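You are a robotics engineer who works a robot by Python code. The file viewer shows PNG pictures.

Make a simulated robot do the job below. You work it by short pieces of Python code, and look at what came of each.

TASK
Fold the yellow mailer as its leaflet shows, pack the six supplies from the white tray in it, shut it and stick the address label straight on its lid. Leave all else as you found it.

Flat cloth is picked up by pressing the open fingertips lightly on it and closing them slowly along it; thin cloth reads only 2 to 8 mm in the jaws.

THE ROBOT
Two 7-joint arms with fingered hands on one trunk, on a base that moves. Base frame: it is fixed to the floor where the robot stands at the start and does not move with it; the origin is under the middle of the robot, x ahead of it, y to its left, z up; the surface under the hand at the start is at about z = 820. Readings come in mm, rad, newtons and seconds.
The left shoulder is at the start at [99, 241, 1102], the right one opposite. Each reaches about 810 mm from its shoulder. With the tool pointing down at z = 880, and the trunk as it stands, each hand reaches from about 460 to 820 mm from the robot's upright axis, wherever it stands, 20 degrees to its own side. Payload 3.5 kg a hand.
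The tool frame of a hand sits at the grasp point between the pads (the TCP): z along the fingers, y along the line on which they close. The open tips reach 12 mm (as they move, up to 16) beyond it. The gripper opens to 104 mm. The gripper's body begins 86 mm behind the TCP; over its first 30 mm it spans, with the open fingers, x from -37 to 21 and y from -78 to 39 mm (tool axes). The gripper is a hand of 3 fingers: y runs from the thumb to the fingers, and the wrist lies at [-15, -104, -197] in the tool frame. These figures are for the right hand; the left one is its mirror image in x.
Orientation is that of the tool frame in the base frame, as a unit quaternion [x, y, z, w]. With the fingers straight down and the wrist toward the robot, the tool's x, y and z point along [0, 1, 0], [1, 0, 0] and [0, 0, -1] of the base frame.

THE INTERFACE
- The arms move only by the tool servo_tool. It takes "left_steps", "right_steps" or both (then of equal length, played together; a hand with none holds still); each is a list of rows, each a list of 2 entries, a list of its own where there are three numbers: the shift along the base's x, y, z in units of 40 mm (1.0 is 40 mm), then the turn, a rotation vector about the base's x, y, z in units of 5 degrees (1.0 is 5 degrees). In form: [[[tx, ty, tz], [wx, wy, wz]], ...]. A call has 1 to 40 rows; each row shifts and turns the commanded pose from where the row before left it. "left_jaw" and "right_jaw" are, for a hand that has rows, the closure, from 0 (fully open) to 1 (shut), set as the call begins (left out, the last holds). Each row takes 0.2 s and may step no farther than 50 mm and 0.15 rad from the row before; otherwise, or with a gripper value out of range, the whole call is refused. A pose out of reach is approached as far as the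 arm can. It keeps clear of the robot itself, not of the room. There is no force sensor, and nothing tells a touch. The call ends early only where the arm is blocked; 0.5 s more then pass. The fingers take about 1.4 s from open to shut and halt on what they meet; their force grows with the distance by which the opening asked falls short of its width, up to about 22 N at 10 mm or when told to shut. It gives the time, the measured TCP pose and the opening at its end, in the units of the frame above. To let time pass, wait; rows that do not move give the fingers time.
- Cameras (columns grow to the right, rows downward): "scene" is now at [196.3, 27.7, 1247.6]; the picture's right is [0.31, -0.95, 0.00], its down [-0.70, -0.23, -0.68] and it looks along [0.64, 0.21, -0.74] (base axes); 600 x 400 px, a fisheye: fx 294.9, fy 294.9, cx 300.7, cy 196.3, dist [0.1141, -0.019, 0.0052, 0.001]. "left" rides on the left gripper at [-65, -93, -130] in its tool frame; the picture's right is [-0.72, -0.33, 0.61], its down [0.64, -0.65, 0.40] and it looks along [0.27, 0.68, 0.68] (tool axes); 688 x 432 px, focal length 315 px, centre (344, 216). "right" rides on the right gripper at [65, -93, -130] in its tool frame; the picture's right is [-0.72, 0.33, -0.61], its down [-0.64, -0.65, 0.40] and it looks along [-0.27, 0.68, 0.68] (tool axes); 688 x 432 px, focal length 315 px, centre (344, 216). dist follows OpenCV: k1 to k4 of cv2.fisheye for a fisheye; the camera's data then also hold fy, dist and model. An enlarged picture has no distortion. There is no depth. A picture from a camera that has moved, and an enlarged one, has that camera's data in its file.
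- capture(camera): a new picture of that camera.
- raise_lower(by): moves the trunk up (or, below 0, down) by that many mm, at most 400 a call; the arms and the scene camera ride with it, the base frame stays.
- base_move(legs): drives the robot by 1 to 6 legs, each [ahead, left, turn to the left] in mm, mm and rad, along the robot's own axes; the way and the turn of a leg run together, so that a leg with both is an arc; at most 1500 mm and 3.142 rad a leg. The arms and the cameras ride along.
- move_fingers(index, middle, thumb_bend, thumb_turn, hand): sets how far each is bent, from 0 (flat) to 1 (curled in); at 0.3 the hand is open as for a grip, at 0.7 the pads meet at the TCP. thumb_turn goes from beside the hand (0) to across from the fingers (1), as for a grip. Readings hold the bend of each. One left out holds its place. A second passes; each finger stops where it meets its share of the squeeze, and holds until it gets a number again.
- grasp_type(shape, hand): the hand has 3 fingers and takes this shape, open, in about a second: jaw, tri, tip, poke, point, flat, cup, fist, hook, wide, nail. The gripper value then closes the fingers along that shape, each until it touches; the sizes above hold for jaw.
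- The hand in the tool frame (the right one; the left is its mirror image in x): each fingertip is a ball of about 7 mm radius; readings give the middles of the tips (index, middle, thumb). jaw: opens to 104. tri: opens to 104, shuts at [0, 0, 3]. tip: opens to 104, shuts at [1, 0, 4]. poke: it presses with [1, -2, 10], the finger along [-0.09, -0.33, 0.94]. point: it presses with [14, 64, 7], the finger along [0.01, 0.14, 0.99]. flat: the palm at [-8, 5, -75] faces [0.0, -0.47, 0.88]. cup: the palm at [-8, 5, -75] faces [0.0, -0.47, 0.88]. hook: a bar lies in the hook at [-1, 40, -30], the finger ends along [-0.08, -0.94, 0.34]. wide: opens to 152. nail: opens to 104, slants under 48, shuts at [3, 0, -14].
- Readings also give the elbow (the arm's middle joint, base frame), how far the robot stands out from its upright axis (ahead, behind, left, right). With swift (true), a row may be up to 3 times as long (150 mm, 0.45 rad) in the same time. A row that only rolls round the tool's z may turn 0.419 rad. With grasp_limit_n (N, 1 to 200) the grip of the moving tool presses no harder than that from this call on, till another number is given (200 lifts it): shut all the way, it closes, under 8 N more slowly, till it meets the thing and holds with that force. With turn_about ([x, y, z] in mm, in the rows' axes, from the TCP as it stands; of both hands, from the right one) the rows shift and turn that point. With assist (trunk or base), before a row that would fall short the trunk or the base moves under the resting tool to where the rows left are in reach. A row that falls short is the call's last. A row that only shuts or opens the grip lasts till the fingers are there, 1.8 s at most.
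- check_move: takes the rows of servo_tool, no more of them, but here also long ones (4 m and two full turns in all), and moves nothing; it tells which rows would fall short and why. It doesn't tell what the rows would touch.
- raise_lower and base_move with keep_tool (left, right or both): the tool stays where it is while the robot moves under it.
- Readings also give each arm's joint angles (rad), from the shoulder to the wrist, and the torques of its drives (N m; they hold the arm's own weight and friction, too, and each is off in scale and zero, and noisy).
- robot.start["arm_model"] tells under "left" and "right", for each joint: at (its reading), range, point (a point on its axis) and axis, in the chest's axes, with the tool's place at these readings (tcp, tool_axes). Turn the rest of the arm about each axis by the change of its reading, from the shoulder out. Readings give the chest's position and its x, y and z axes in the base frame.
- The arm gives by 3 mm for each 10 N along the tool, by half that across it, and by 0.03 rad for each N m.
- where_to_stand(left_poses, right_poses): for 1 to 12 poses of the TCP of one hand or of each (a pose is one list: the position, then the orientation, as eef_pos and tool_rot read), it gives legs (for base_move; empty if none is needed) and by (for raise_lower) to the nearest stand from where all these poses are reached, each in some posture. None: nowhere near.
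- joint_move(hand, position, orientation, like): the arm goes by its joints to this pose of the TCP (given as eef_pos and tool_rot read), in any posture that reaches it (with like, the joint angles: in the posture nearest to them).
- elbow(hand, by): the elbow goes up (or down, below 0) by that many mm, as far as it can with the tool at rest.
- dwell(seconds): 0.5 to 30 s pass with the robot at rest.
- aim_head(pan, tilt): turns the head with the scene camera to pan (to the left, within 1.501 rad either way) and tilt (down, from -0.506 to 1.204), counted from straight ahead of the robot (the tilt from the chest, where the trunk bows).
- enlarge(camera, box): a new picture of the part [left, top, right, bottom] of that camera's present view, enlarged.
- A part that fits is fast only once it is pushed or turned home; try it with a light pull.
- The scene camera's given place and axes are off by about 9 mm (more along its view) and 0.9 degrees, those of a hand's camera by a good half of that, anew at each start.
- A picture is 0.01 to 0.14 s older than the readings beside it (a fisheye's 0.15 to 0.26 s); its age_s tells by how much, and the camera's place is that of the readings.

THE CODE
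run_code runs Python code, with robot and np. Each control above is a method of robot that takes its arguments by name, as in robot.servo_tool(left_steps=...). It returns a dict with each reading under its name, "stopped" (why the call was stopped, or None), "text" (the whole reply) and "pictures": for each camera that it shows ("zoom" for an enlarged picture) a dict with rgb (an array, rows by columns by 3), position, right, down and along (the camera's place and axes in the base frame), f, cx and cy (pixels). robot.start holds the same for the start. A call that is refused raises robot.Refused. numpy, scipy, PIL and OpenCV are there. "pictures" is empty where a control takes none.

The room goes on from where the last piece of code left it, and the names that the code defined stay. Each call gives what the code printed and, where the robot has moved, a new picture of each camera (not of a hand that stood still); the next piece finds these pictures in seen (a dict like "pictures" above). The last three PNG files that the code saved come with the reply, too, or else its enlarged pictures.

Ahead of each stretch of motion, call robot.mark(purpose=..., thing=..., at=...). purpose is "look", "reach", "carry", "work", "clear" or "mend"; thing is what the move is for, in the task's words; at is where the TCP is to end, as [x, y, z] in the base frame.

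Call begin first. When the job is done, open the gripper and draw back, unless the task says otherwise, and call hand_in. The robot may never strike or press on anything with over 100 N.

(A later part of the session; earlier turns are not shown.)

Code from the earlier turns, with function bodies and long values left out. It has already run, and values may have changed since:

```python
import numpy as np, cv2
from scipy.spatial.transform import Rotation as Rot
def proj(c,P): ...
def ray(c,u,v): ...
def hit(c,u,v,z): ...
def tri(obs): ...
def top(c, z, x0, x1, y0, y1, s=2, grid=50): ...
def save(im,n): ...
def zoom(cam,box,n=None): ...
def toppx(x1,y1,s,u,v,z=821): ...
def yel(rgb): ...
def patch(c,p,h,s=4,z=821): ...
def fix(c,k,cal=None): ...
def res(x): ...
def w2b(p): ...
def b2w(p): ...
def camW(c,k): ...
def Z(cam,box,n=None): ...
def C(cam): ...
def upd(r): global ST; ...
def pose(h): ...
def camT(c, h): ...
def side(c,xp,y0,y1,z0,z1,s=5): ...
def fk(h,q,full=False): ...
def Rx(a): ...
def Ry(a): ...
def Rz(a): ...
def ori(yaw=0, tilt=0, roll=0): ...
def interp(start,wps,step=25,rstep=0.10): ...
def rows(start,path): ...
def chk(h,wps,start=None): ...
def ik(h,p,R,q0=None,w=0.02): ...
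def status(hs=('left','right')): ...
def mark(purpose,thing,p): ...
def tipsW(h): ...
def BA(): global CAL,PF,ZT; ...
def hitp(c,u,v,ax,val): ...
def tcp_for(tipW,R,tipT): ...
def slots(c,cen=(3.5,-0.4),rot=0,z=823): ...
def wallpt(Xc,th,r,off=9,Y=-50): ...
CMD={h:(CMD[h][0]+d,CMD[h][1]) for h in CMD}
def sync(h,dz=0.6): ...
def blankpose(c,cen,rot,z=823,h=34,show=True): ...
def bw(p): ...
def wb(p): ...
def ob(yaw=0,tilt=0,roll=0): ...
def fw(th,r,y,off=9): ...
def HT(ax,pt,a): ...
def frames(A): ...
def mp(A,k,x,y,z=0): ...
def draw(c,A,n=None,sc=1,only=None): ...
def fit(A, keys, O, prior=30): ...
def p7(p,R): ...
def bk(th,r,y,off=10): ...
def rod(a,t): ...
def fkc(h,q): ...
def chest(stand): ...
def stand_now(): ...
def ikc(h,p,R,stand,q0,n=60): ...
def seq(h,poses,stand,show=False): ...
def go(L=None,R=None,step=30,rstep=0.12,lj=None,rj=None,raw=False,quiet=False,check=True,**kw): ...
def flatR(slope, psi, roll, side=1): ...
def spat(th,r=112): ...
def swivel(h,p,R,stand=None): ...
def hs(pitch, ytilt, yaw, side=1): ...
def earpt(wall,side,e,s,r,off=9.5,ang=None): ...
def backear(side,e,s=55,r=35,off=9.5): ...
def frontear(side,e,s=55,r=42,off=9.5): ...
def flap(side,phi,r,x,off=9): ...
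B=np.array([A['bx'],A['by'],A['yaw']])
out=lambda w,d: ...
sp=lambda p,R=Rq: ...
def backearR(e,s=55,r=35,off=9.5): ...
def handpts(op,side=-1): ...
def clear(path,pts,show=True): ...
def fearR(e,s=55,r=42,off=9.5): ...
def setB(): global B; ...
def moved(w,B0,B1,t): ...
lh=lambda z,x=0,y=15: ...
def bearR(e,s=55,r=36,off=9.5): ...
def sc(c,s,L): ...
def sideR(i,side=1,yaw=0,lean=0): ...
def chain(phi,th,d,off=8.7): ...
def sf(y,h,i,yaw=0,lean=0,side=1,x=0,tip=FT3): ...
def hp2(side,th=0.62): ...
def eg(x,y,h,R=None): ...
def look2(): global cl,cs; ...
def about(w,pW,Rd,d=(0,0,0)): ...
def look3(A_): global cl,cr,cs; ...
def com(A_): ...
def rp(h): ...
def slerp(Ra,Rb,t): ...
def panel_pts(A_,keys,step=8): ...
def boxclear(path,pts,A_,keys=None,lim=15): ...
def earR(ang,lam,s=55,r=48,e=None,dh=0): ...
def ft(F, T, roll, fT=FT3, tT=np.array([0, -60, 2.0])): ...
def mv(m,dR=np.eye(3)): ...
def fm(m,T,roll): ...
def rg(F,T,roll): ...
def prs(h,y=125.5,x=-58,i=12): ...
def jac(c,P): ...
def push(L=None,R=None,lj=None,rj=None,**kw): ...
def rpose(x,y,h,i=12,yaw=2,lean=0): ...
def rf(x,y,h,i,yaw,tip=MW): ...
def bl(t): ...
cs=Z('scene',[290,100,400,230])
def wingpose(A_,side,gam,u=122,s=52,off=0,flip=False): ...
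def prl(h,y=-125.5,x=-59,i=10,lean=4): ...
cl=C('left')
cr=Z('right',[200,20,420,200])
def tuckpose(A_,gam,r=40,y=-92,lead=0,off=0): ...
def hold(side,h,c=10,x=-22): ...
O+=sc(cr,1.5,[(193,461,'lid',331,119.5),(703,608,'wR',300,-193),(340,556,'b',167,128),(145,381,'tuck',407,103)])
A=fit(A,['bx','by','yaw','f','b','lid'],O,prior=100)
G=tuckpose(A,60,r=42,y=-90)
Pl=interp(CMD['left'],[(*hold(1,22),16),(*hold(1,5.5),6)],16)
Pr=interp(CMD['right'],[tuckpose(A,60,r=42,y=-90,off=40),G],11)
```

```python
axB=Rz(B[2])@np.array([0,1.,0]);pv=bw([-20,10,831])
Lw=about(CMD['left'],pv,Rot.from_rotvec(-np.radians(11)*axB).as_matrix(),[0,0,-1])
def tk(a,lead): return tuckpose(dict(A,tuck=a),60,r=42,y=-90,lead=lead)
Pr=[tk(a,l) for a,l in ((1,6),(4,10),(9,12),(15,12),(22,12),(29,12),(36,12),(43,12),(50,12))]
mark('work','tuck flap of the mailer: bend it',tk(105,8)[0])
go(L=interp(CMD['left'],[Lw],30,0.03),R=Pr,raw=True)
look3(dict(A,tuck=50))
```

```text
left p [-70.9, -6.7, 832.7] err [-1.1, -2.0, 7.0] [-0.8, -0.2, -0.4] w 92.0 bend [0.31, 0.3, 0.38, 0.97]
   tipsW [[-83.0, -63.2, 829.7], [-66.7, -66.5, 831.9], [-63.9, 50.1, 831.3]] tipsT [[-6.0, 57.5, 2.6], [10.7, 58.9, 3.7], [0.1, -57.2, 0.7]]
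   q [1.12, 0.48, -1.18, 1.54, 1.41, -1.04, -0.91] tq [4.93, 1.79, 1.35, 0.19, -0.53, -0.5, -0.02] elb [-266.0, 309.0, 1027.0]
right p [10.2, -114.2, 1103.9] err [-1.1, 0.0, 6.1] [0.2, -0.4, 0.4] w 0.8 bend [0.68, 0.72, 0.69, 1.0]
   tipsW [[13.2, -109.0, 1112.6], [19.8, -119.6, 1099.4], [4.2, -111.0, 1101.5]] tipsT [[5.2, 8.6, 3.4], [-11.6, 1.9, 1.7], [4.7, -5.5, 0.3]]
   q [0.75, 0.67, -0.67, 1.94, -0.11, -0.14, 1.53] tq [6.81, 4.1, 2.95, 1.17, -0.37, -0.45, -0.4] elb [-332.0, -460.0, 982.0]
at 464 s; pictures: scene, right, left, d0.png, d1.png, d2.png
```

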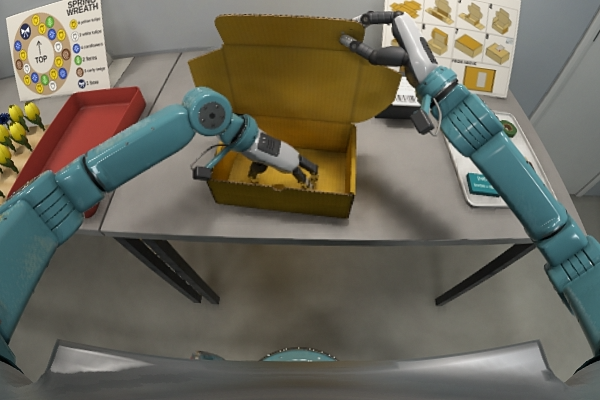

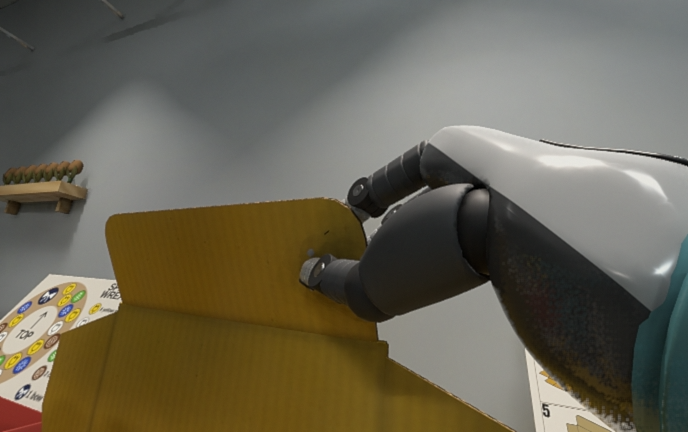

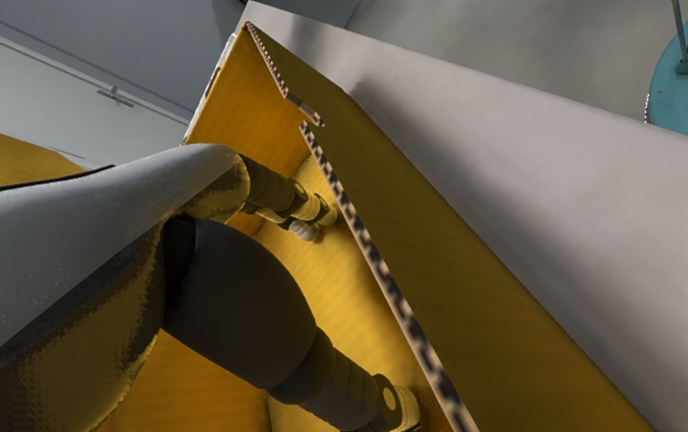

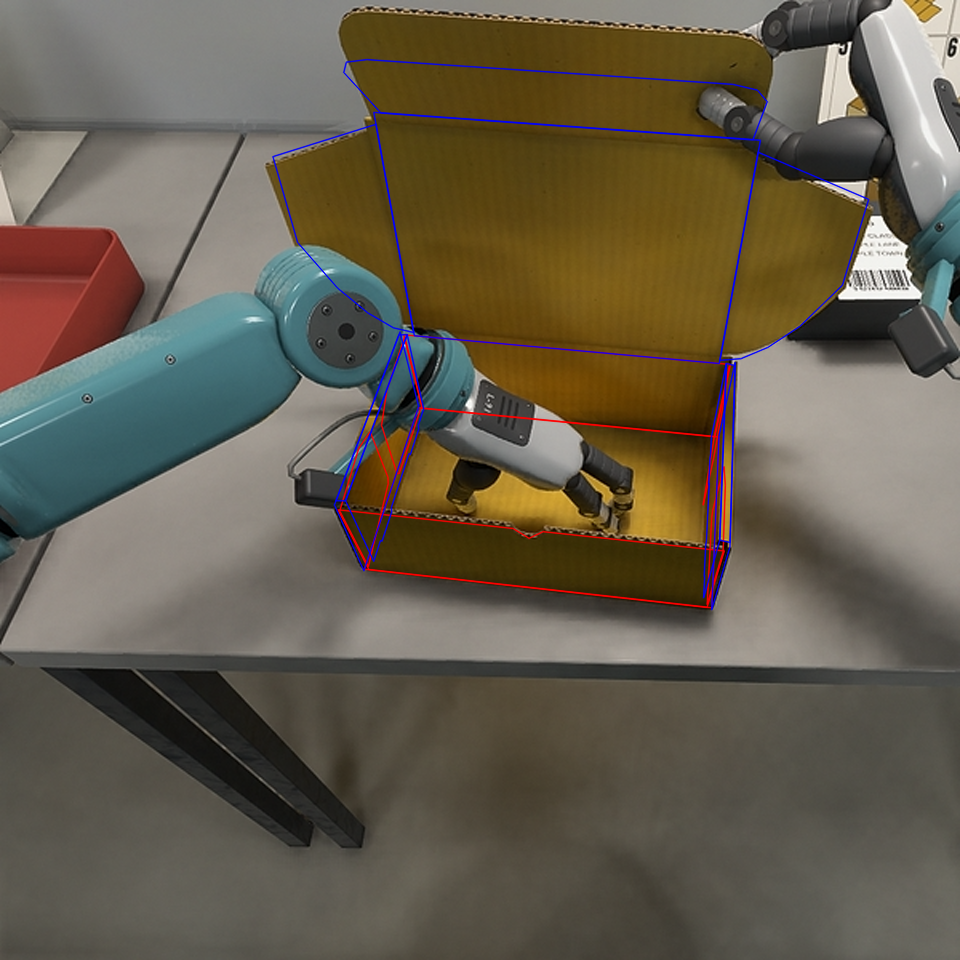

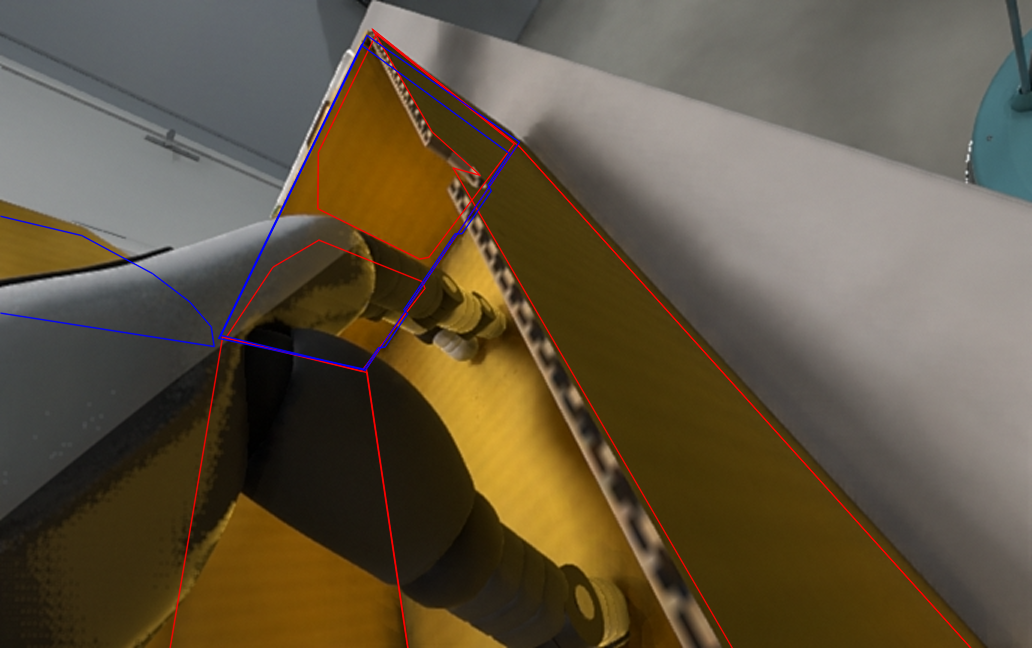

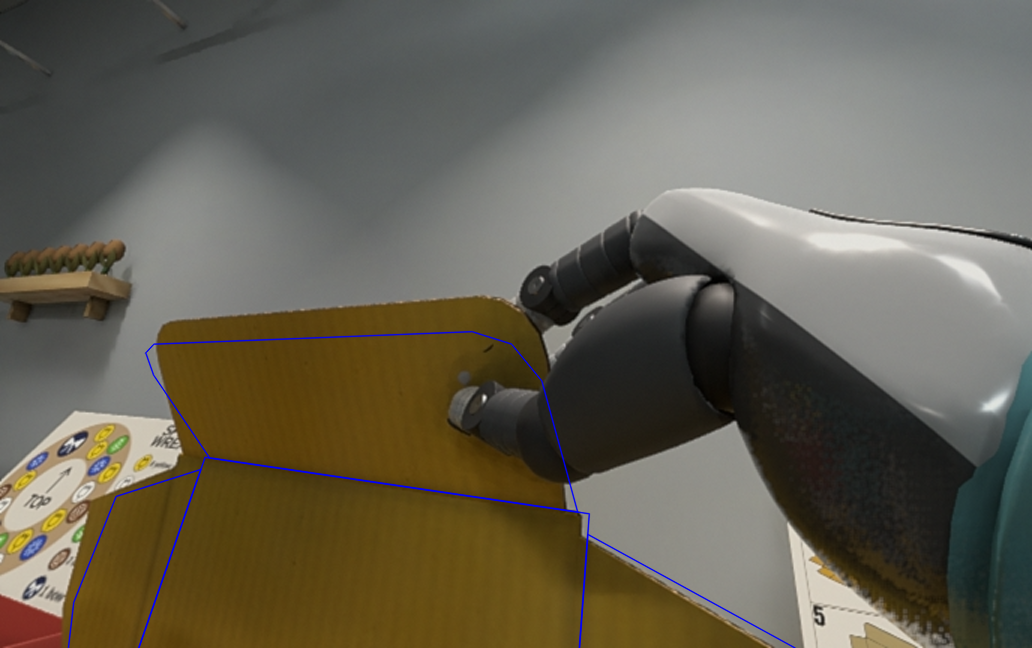

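```python
Pr=[tk(a,l) for a,l in ((57,8),(64,4),(72,1),(80,0),(88,0),(96,0),(104,0),(110,0))]
print(chk('right',Pr)['text'][:80])
go(R=Pr,raw=True);status(('left',))
look3(dict(A,tuck=100))
```

```text
every row is in reach
right fingertips at the last pose, as now bent (base frame
right p [-2.8, -113.3, 1061.8] err [-2.5, -0.4, 4.3] [-0.1, -0.3, 0.1] w 0.5 bend [0.7, 0.7, 0.69, 1.0]
   tipsW [[-8.0, -107.3, 1066.0], [7.5, -115.0, 1071.0], [1.6, -113.6, 1056.6]] tipsT [[6.7, 5.5, 2.4], [-11.0, 6.4, 5.7], [-2.5, -6.1, 1.7]]
   q [0.56, 0.22, -0.27, 1.41, -0.46, 0.95, 0.91] tq [9.42, 2.69, 2.17, 3.13, 0.04, -0.3, -0.01] elb [-351.0, -343.0, 911.0]
left p [-70.3, -6.8, 832.5] err [-0.5, -2.2, 6.8] [-0.3, -0.0, -0.2] w 90.7 bend [0.31, 0.3, 0.38, 0.97]
   tipsW [[-82.0, -64.7, 830.0], [-65.8, -66.6, 831.7], [-63.6, 50.0, 831.5]] tipsT [[-5.5, 58.9, 1.8], [10.8, 58.9, 3.3], [0.1, -57.2, 0.7]]
   q [1.13, 0.47, -1.19, 1.54, 1.4, -1.04, -0.9] tq [4.79, 1.94, 1.75, -0.22, -0.36, -0.45, -0.06] elb [-266.0, 308.0, 1023.0]
at 468 s; pictures: scene, right, d0.png, d1.png, d2.png
```

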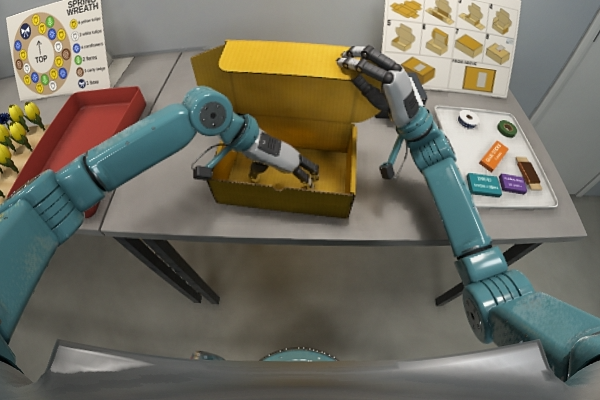

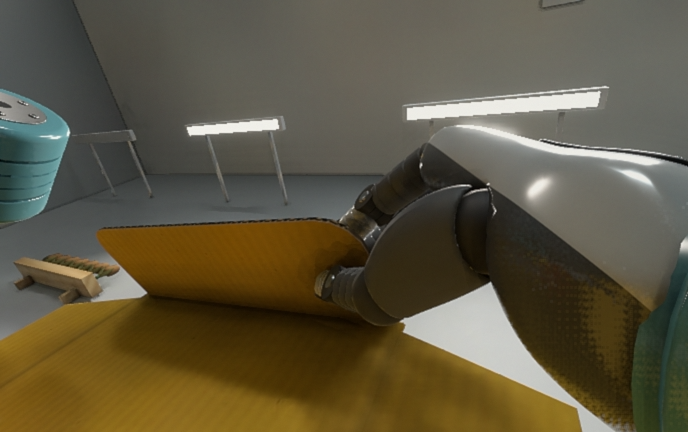

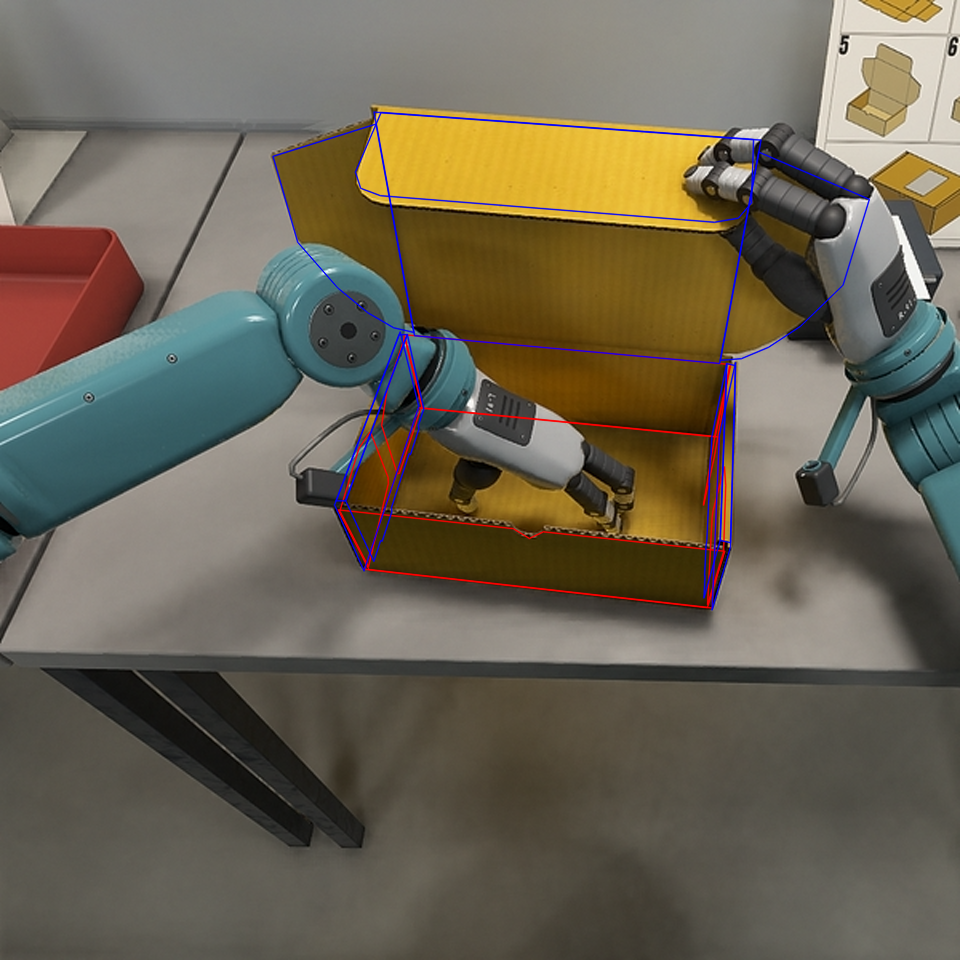

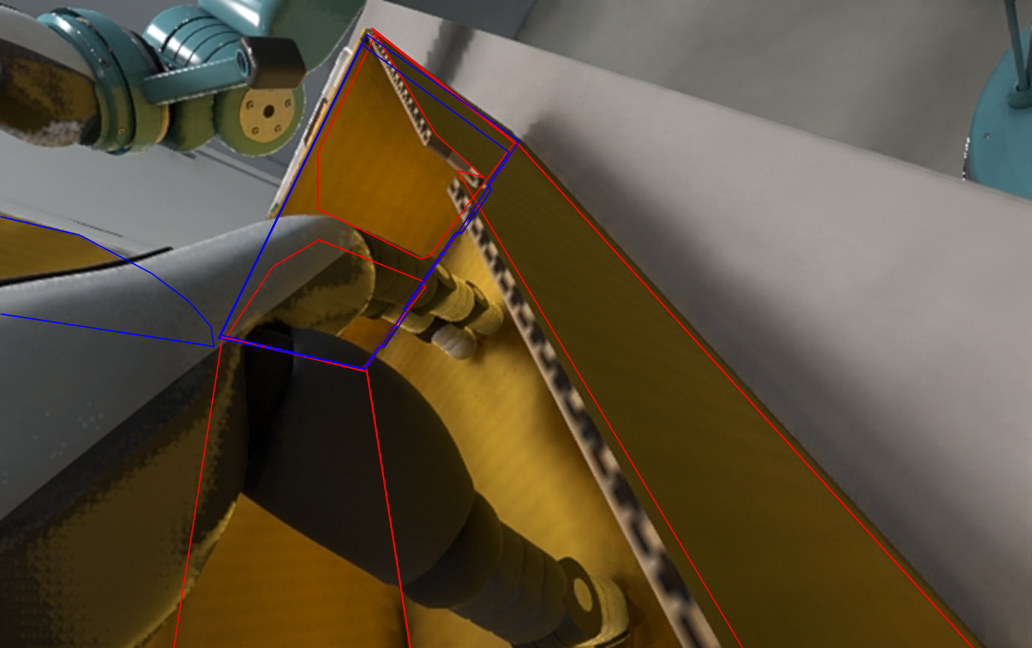

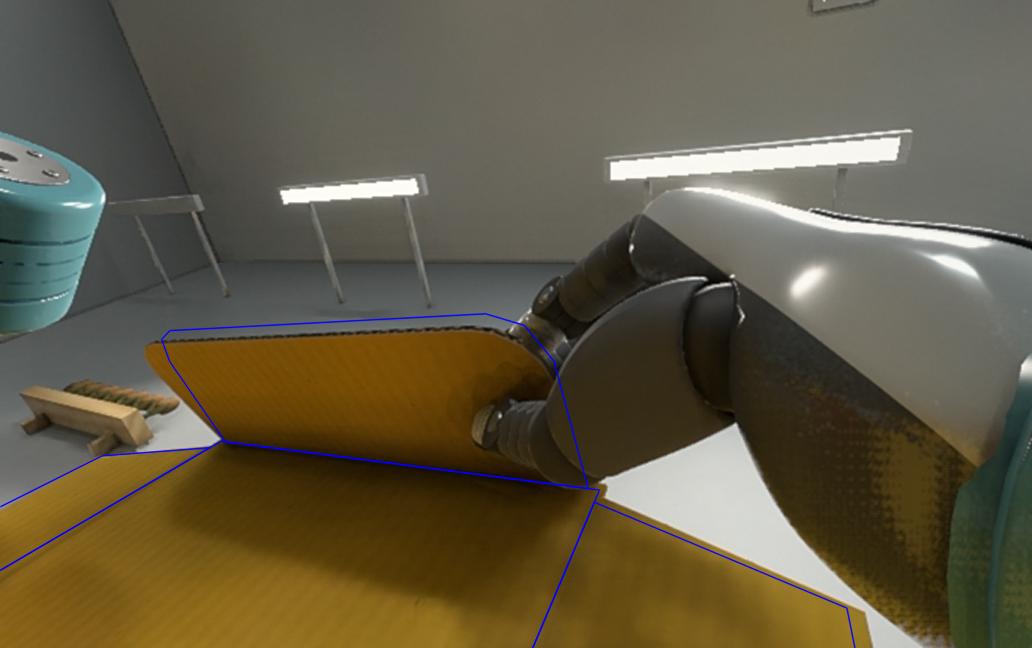

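```python
TIPS=lambda side: np.array([[-side*5.9,1.3,3.7],[side*10.5,1,3.5],[0,-4,2]])
def wpush(A_,side,th,u=50,r=48,i=55,yaw=0,gap=0,lean=0):
    k='wL' if side==1 else 'wR';T=frames(dict(A_,**{k:th}))[k]
    R=Rz(A_['yaw']-B[2])@sideR(i,side,yaw*side,lean);n=-T[:3,2];P=(T@[167+u,side*(119.5+r),0,1])[:3]
    t=TIPS(side)@R.T;p=P-t[0];d=((p+t-P)@n).min()
    return (p+n*(8.5+gap-d),R)
rel=[tk(100,0),tk(90,0),tuckpose(dict(A,tuck=82),60,r=42,y=-90,off=22),tuckpose(dict(A,tuck=76),60,r=42,y=-90,off=60)]
w0=wpush(A,-1,0,r=105,gap=10);w1=wpush(A,-1,0,gap=8)
mid=(bw([60,-235,821.5+235]),slerp(rel[-1][1],w0[1],0.5));mid2=(bw([108,-245,821.5+175]),slerp(rel[-1][1],w0[1],0.9))
arc=[wpush(A,-1,th,yaw=th*0.17) for th in range(0,106,7)]
path=interp(CMD['right'],rel+[mid,mid2,w0,w1],30,0.14)
print(np.round(seq('right',path[::2]+arc[::5],stand_now(),True),2));print(chk('right',rel+[mid,mid2,w0,w1]+arc)['text'][:200])
clear(path+arc,handpts(3,-1));boxclear(path[7:-2],handpts(20,-1),dict(A,tuck=58),['wR','lid','tuck','oR'],lim=30)
for w in (w0,w1,arc[0],arc[-1]): print((wb(w[0])-[0,0,821.5]).round())
```

```text
right [0.54, 0.27, -0.33, 1.49, -0.4, 0.82, 0.94] 0.0 0.67 wrist [-88.0, -283.0, 945.0] elb [-356.0, -359.0, 912.0] 535
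right [0.52, 0.34, -0.38, 1.64, -0.35, 0.58, 1.06] 0.0 0.74 wrist [-108.0, -280.0, 966.0] elb [-365.0, -379.0, 914.0] 517
right [0.49, 0.5, -0.42, 1.86, -0.28, 0.28, 1.25] 0.0 0.65 wrist [-140.0, -296.0, 1000.0] elb [-378.0, -424.0, 927.0] 495
right [0.44, 0.66, -0.39, 2.01, -0.17, 0.15, 1.33] 0.0 0.5 wrist [-168.0, -326.0, 1024.0] elb [-397.0, -466.0, 946.0] 488
right [0.57, 0.89, -0.49, 1.8, -0.09, 0.48, 1.4] 0.0 0.72 wrist [-131.0, -400.0, 1025.0] elb [-385.0, -514.0, 1000.0] 561
right [0.78, 0.98, -0.67, 1.51, -0.13, 0.85, 1.48] 0.0 1.0 wrist [-91.0, -466.0, 1030.0] elb [-364.0, -529.0, 1038.0] 634
right [1.06, 0.82, -0.88, 1.05, -0.28, 1.22, 1.49] 0.0 0.79 wrist [-25.0, -487.0, 1018.0] elb [-303.0, -492.0, 1051.0] 699
right [1.28, 0.6, -1.15, 0.53, -0.26, 1.54, 1.34] 0.0 0.47 wrist [18.0, -486.0, 997.0] elb [-247.0, -434.0, 1070.0] 732
right [1.31, 0.48, -1.25, 0.41, -0.22, 1.55, 1.28] 0.0 0.38 wrist [30.0, -450.0, 981.0] elb [-232.0, -402.0, 1068.0] 721
right [1.26, 0.55, -1.23, 0.67, -0.22, 1.37, 1.3] 0.0 0.64 wrist [24.0, -420.0, 982.0] elb [-245.0, -422.0, 1061.0] 700
right [1.12, 0.78, -1.17, 1.16, -0.2, 1.03, 1.31] 0.0 0.98 wrist [-28.0, -412.0, 985.0] elb [-291.0, -480.0, 1051.0] 652
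right [1.02, 0.87, -1.12, 1.45, -0.18, 0.74, 1.29] 0.0 1.06 wrist [-70.0, -386.0, 987.0] elb [-318.0, -502.0, 1044.0] 602
right [0.96, 0.87, -1.1, 1.62, -0.17, 0.5, 1.25] 0.0 0.9 wrist [-96.0, -350.0, 988.0] elb [-326.0, -502.0, 1035.0] 562
[0.67 0.74 0.65 0.5  0.72 1.   0.79 0.47 0.38 0.64 0.98 1.06 0.9 ]
right hand would fall short: row 7 (row 7: the arm is stretched; short by 9.0 mm and 0.017 rad; another posture of the arm reaches the last pose; with assist the robot looks for a place from which the
{}
9 {'wR': (20, 'idx', 8)}
[ 113. -228.  132.]
[ 111. -171.  132.]
[ 103. -171.  133.]
[  45. -121.  139.]
at 470 s; pictures: scene
```

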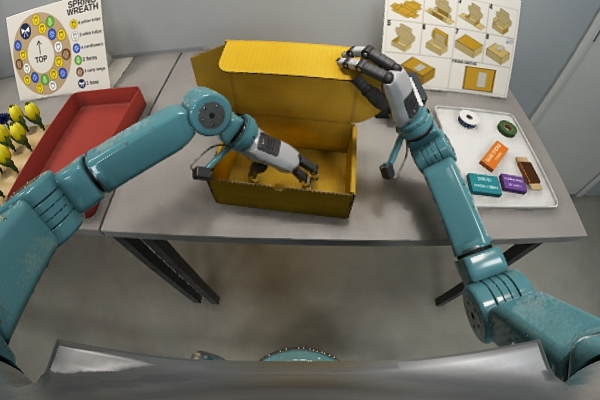

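```python
w0=wpush(A,-1,0,r=92,gap=10,yaw=12,i=52);w1=wpush(A,-1,0,gap=12,yaw=10,i=52)
mid=(bw([45,-222,821.5+225]),slerp(rel[-1][1],w0[1],0.5));mid2=(bw([92,-232,821.5+165]),slerp(rel[-1][1],w0[1],0.9))
arc=[wpush(A,-1,th,yaw=10+th*0.08,i=52) for th in range(0,106,7)]
path=interp(CMD['right'],[(*w,16) for w in rel]+[mid,mid2,w0,(*w1,15)],28,0.14)
print(np.round(seq('right',path[::2]+arc[::5],stand_now()),2));print(chk('right',path+arc[::3])['text'][:200])
clear(path+arc,handpts(3,-1));boxclear(path[8:],handpts(10,-1),dict(A,tuck=58),['wR','lid','tuck','oR'],lim=30);print(len(path))
```

```text
[0.67 0.74 0.73 0.6  0.5  0.63 0.8  1.1  0.97 0.93 0.96 1.01 1.15 0.96 0.87]
every row is in reach
right fingertips at the last pose, as now bent (base frame): [[506.0, 209.0, 965.0], [518.0, 198.0, 963.0], [505.0, 198.0, 955.0]]
{}
13 {'wR': (1, 'pip', 11), 'tuck': (19, 'idx', 0)}
21
at 472 s; pictures: scene
```

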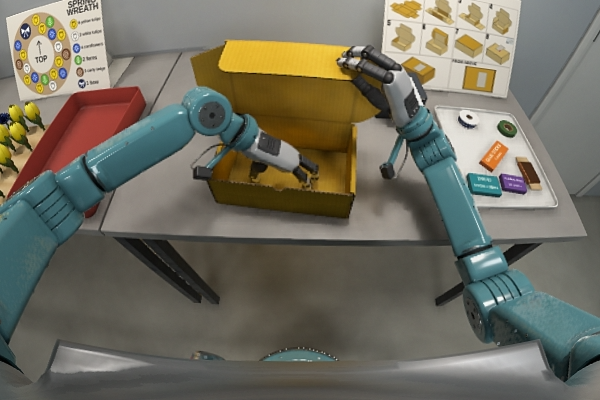

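```python
mark('clear','tuck flap of the mailer',path[7][0])
go(R=path[:8],raw=True,rj=0.72,quiet=True)
mark('reach','right wing of the lid',w1[0])
go(R=path[8:],raw=True,rj=1.0)
A.update(tuck=58)
look3(A)
```

```text
right p [45.0, -201.4, 956.5] err [0.4, -0.7, 3.2] [-0.1, -0.1, 0.3] w 0.2 bend [0.7, 0.72, 0.7, 1.0]
   tipsW [[41.3, -194.7, 957.5], [56.6, -200.8, 955.3], [46.0, -201.3, 954.0]] tipsT [[5.4, 4.1, 3.6], [-11.0, 1.3, 3.7], [-0.9, -1.8, 1.8]]
   q [1.05, 0.62, -0.81, 0.97, -0.61, 1.11, 1.51] tq [13.44, 4.04, 4.93, 3.48, 0.88, 0.01, 0.09] elb [-277.0, -441.0, 1028.0]
at 479 s; pictures: scene, right, d0.png, d1.png, d2.png
```

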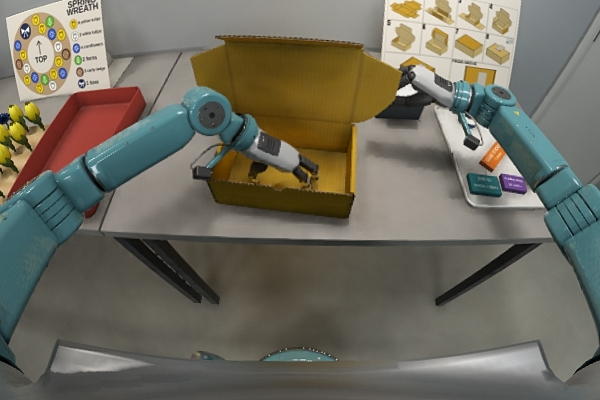

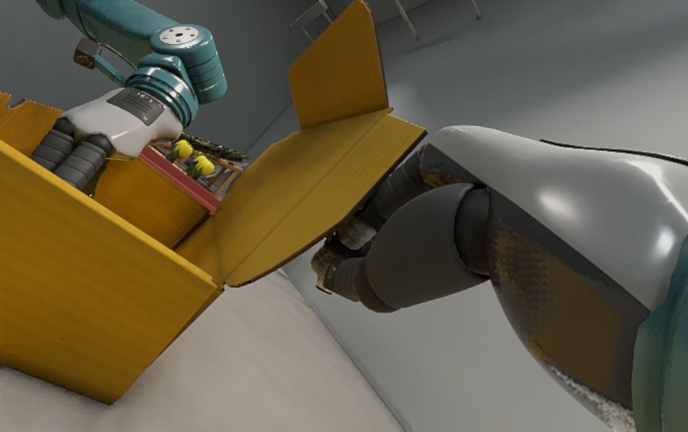

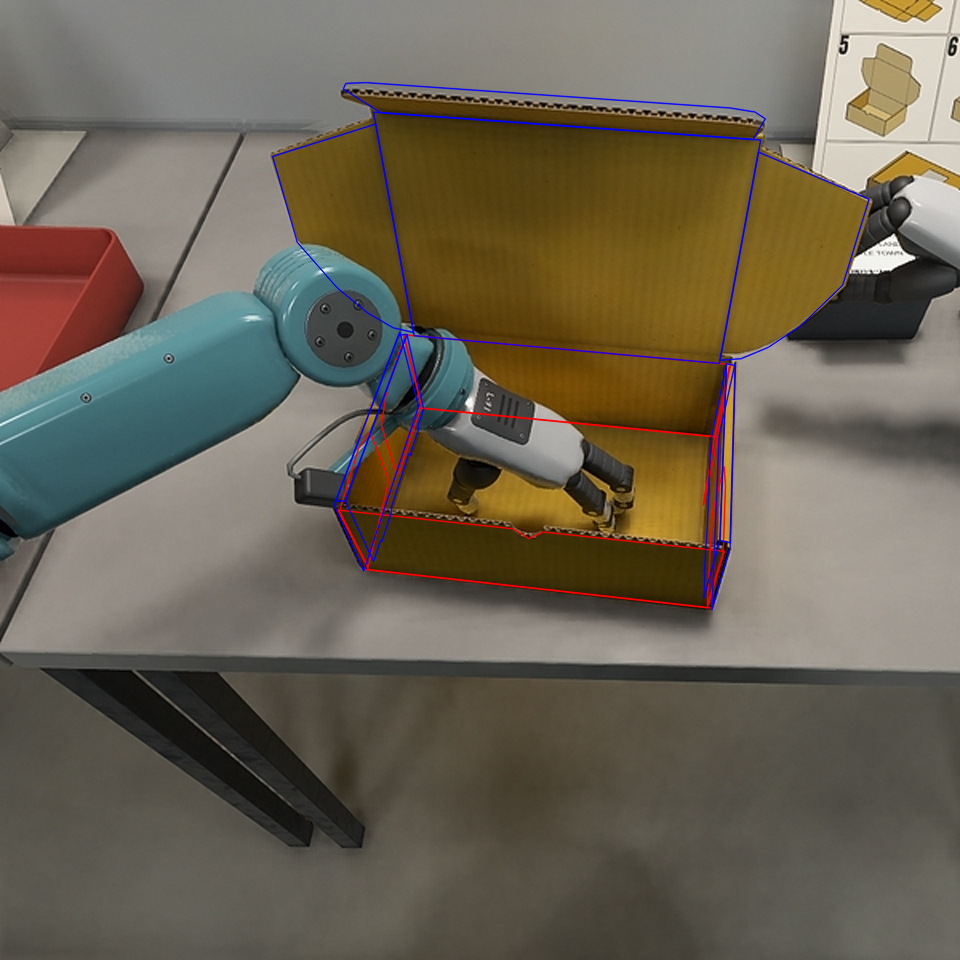

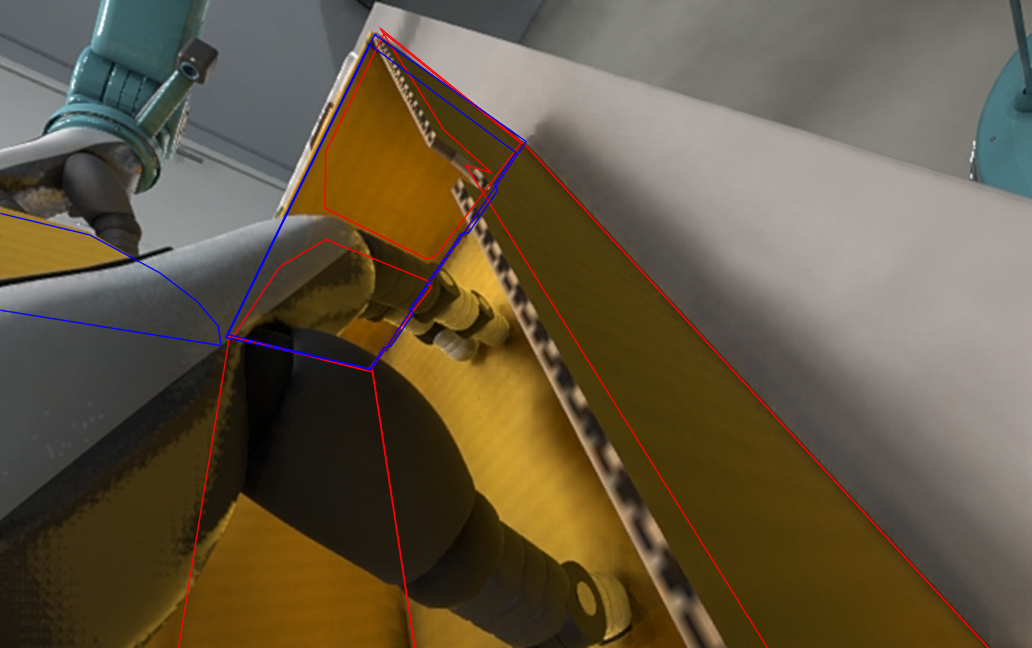

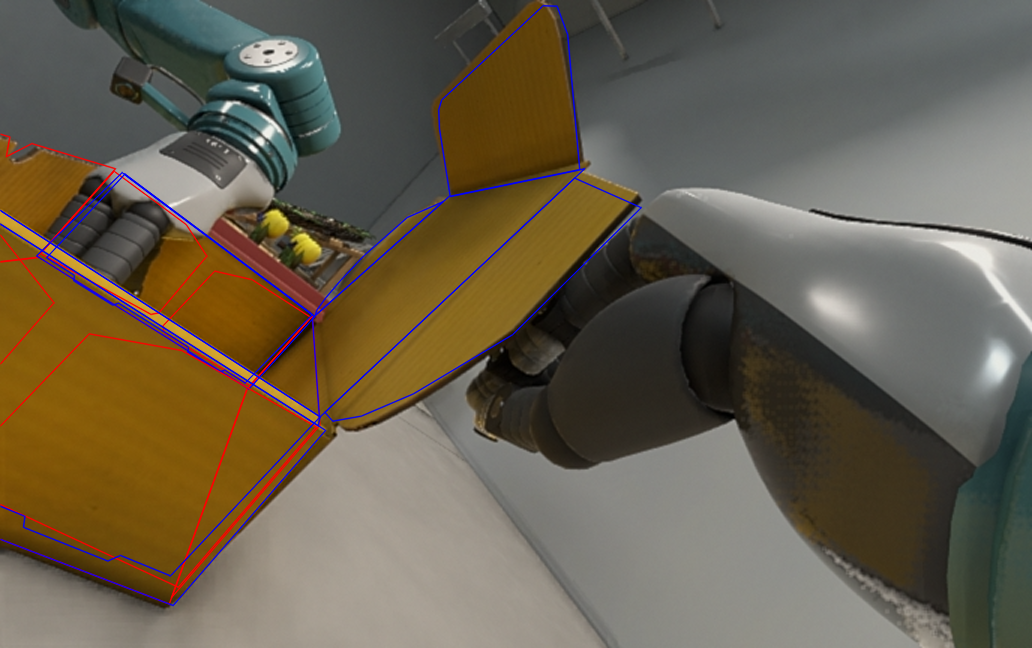

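```python
A.update(tuck=61)
mark('work','right wing of the lid: bend it',arc[-1][0])
go(R=[wpush(A,-1,0,gap=5,yaw=10,i=52)]+arc[:8],raw=True)
look3(dict(A,wR=49))
```

```text
right p [-3.1, -186.7, 958.9] err [2.1, -1.4, 0.2] [-0.4, -0.1, 0.1] w 0.2 bend [0.71, 0.72, 0.7, 1.0]
   tipsW [[-6.5, -179.9, 958.6], [8.6, -187.0, 957.7], [-1.2, -186.8, 955.6]] tipsT [[5.6, 3.0, 4.2], [-11.0, 1.3, 3.7], [-1.8, -2.3, 2.5]]
   q [0.84, 0.79, -0.75, 1.44, -0.63, 0.81, 1.61] tq [11.01, 3.07, 4.88, 5.03, 1.13, 0.89, 0.24] elb [-331.0, -489.0, 1011.0]
at 482 s; pictures: scene, right, d0.png, d1.png, d2.png
```

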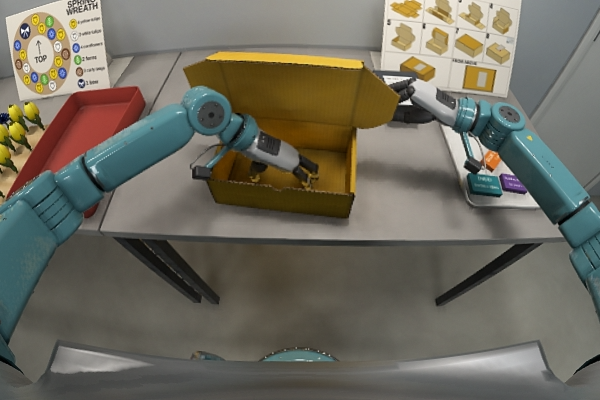

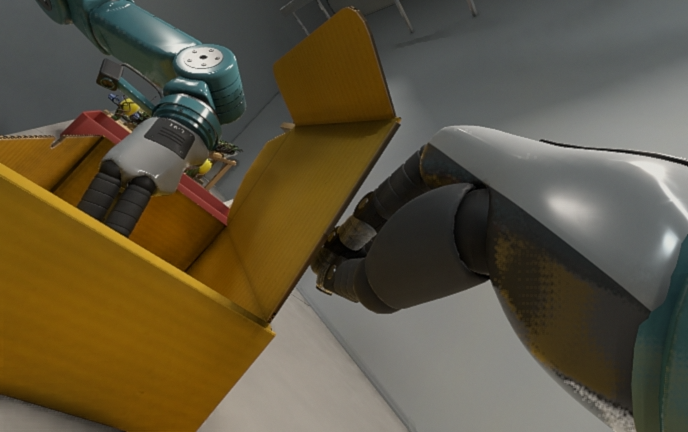

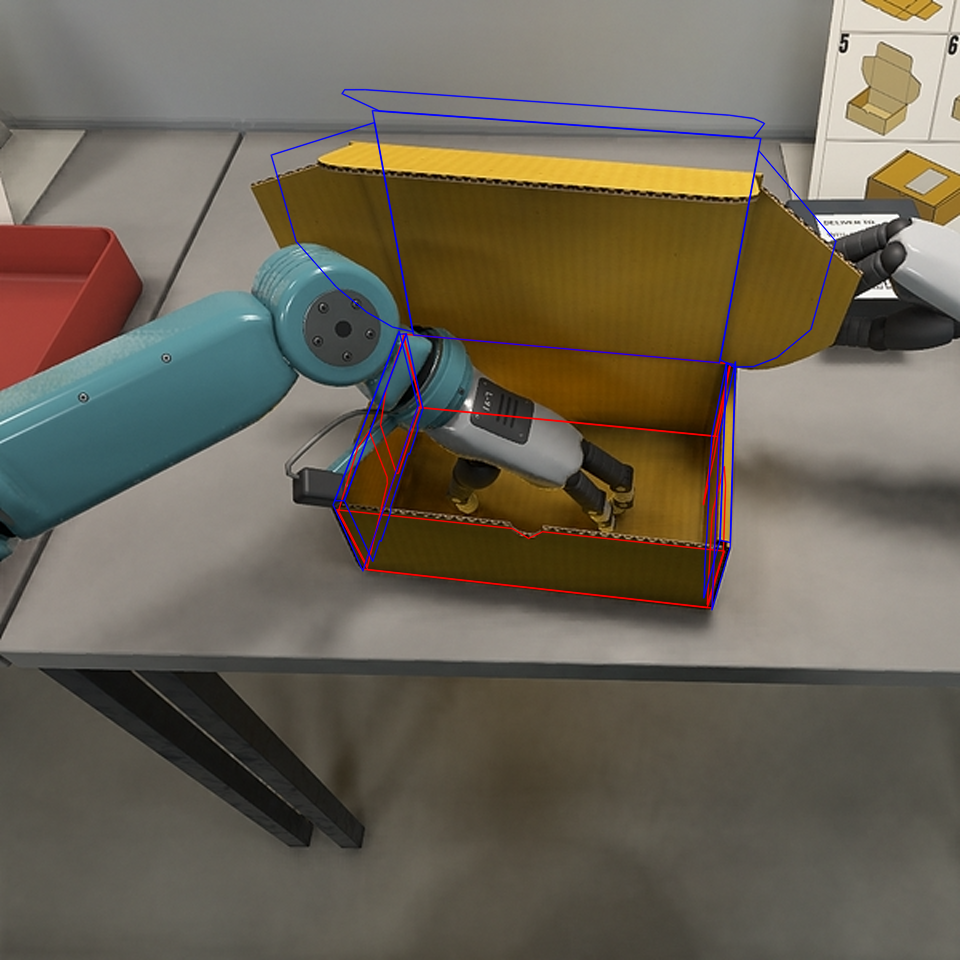

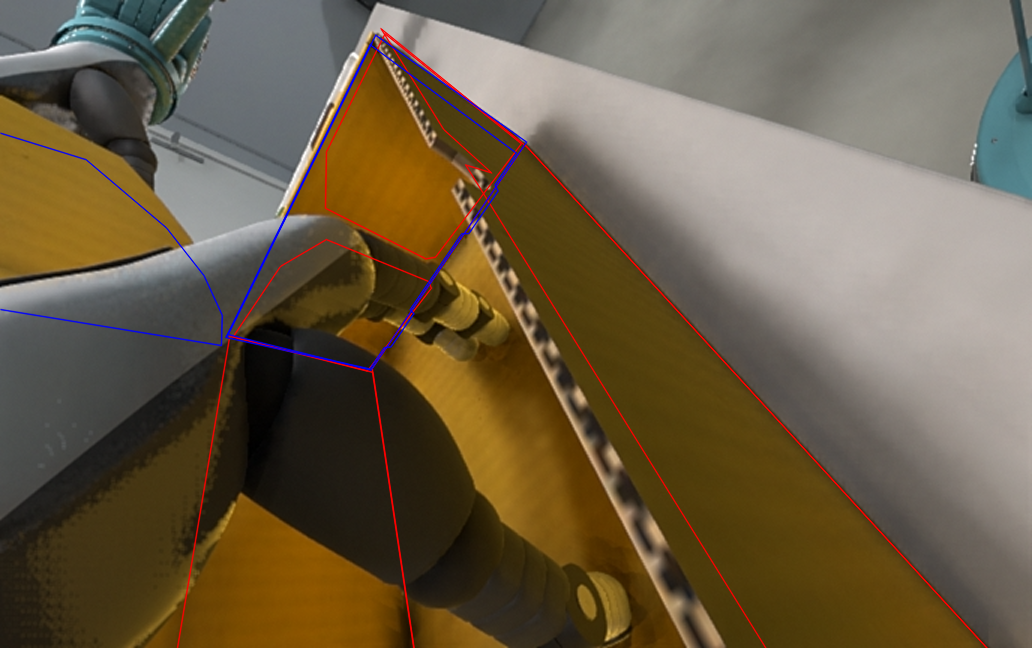

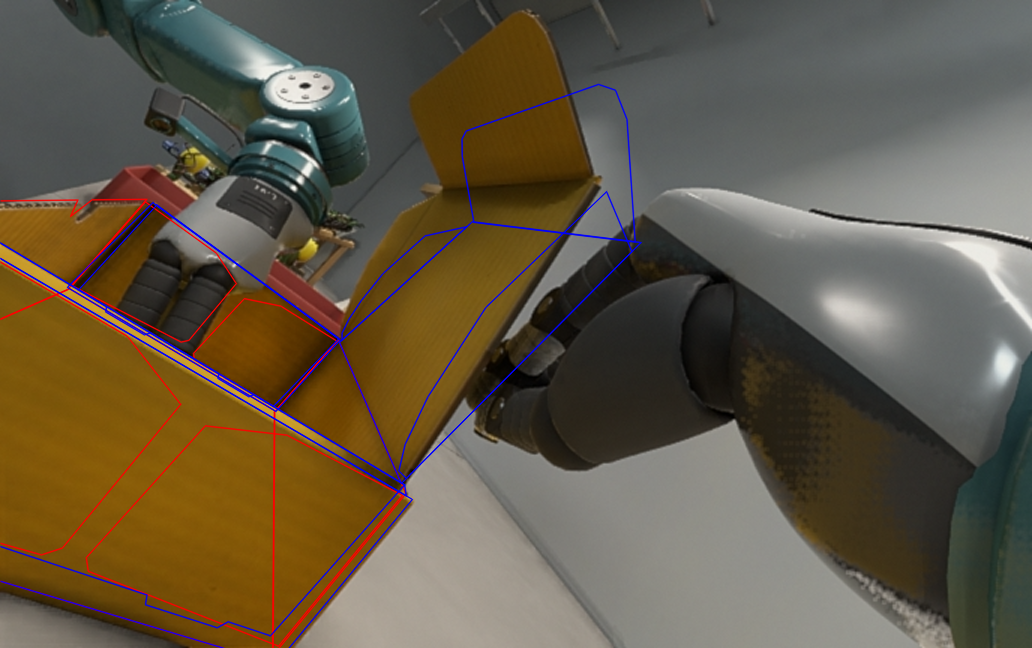

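```python
O2=sc(cs,1.6,[(351,143,'lid',331,119.5),(762,174,'lid',331,-119.5),(862,276,'wR',300,-193),(252,186,'wL',300,193),(325,167,'tuck',407,103)])+sc(cr,1.5,[(597,178,'lid',331,-119.5),(530,12,'tuck',407,-103),(411,97,'tuck',407,103)])
A=fit(dict(A,lid=8,wR=33),['lid','wR','tuck','wL'],O2)
T=np.linalg.inv(frames(A)['wR'])
for t in tipsW('right'): q=(T@np.r_[t,1]);print('u,s,n',round(q[0]-167),round(-q[1]-119.5),round(q[2],1))
print(wb(mp(A,'tuck',409,95)).round(),wb(pose('left')[0]+pose('left')[1]@[15,-104,-197]).round())
```

```text
{'lid': np.float64(8.0), 'wR': np.float64(28.3), 'tuck': np.float64(57.5), 'wL': np.float64(1.9)} res [1.5, 3.5, -1.0, 3.3, -1.1, -0.6, 1.0, 0.3, 3.4, -0.6, -1.2, 3.0, -0.5, -0.1, 0.3, 1.0]
u,s,n 57 40 -5.5
u,s,n 54 37 -21.7
u,s,n 53 43 -13.4
[ -12.   95. 1098.] [ -44.  114. 1028.]
at 482 s; pictures: none, as the robot has not moved
```

```python
ths=list(range(35,111,7))
arc=[wpush(dict(A,lid=8-7*(th-28)/77),-1,th,u=56,r=41+5*(th-28)/77,yaw=14+(th-28)*0.1,i=52,gap=-2) for th in ths]
for w in arc[::3]+arc[-1:]: print((wb(w[0])-[0,0,821.5]).round())
go(R=arc,raw=True)
look3(dict(A,wR=100,lid=4))
```

```text
[  62. -162.  137.]
[  50. -154.  137.]
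[  42. -141.  137.]
[  39. -125.  139.]
[  40. -120.  139.]
right p [-24.2, -142.5, 962.3] err [-0.8, -2.4, 1.7] [-0.1, -0.1, 0.2] w 0.2 bend [0.71, 0.72, 0.7, 1.0]
   tipsW [[-26.7, -135.3, 962.1], [-13.4, -145.4, 961.3], [-22.3, -142.5, 959.5]] tipsT [[5.6, 3.0, 4.2], [-10.9, 0.7, 2.6], [-1.7, -1.7, 2.4]]
   q [0.78, 0.83, -0.83, 1.72, -0.71, 0.43, 1.7] tq [9.94, 2.86, 5.21, 4.25, 0.5, 0.1, 0.15] elb [-349.0, -495.0, 1006.0]
at 487 s; pictures: scene, right, d0.png, d1.png, d2.png
```

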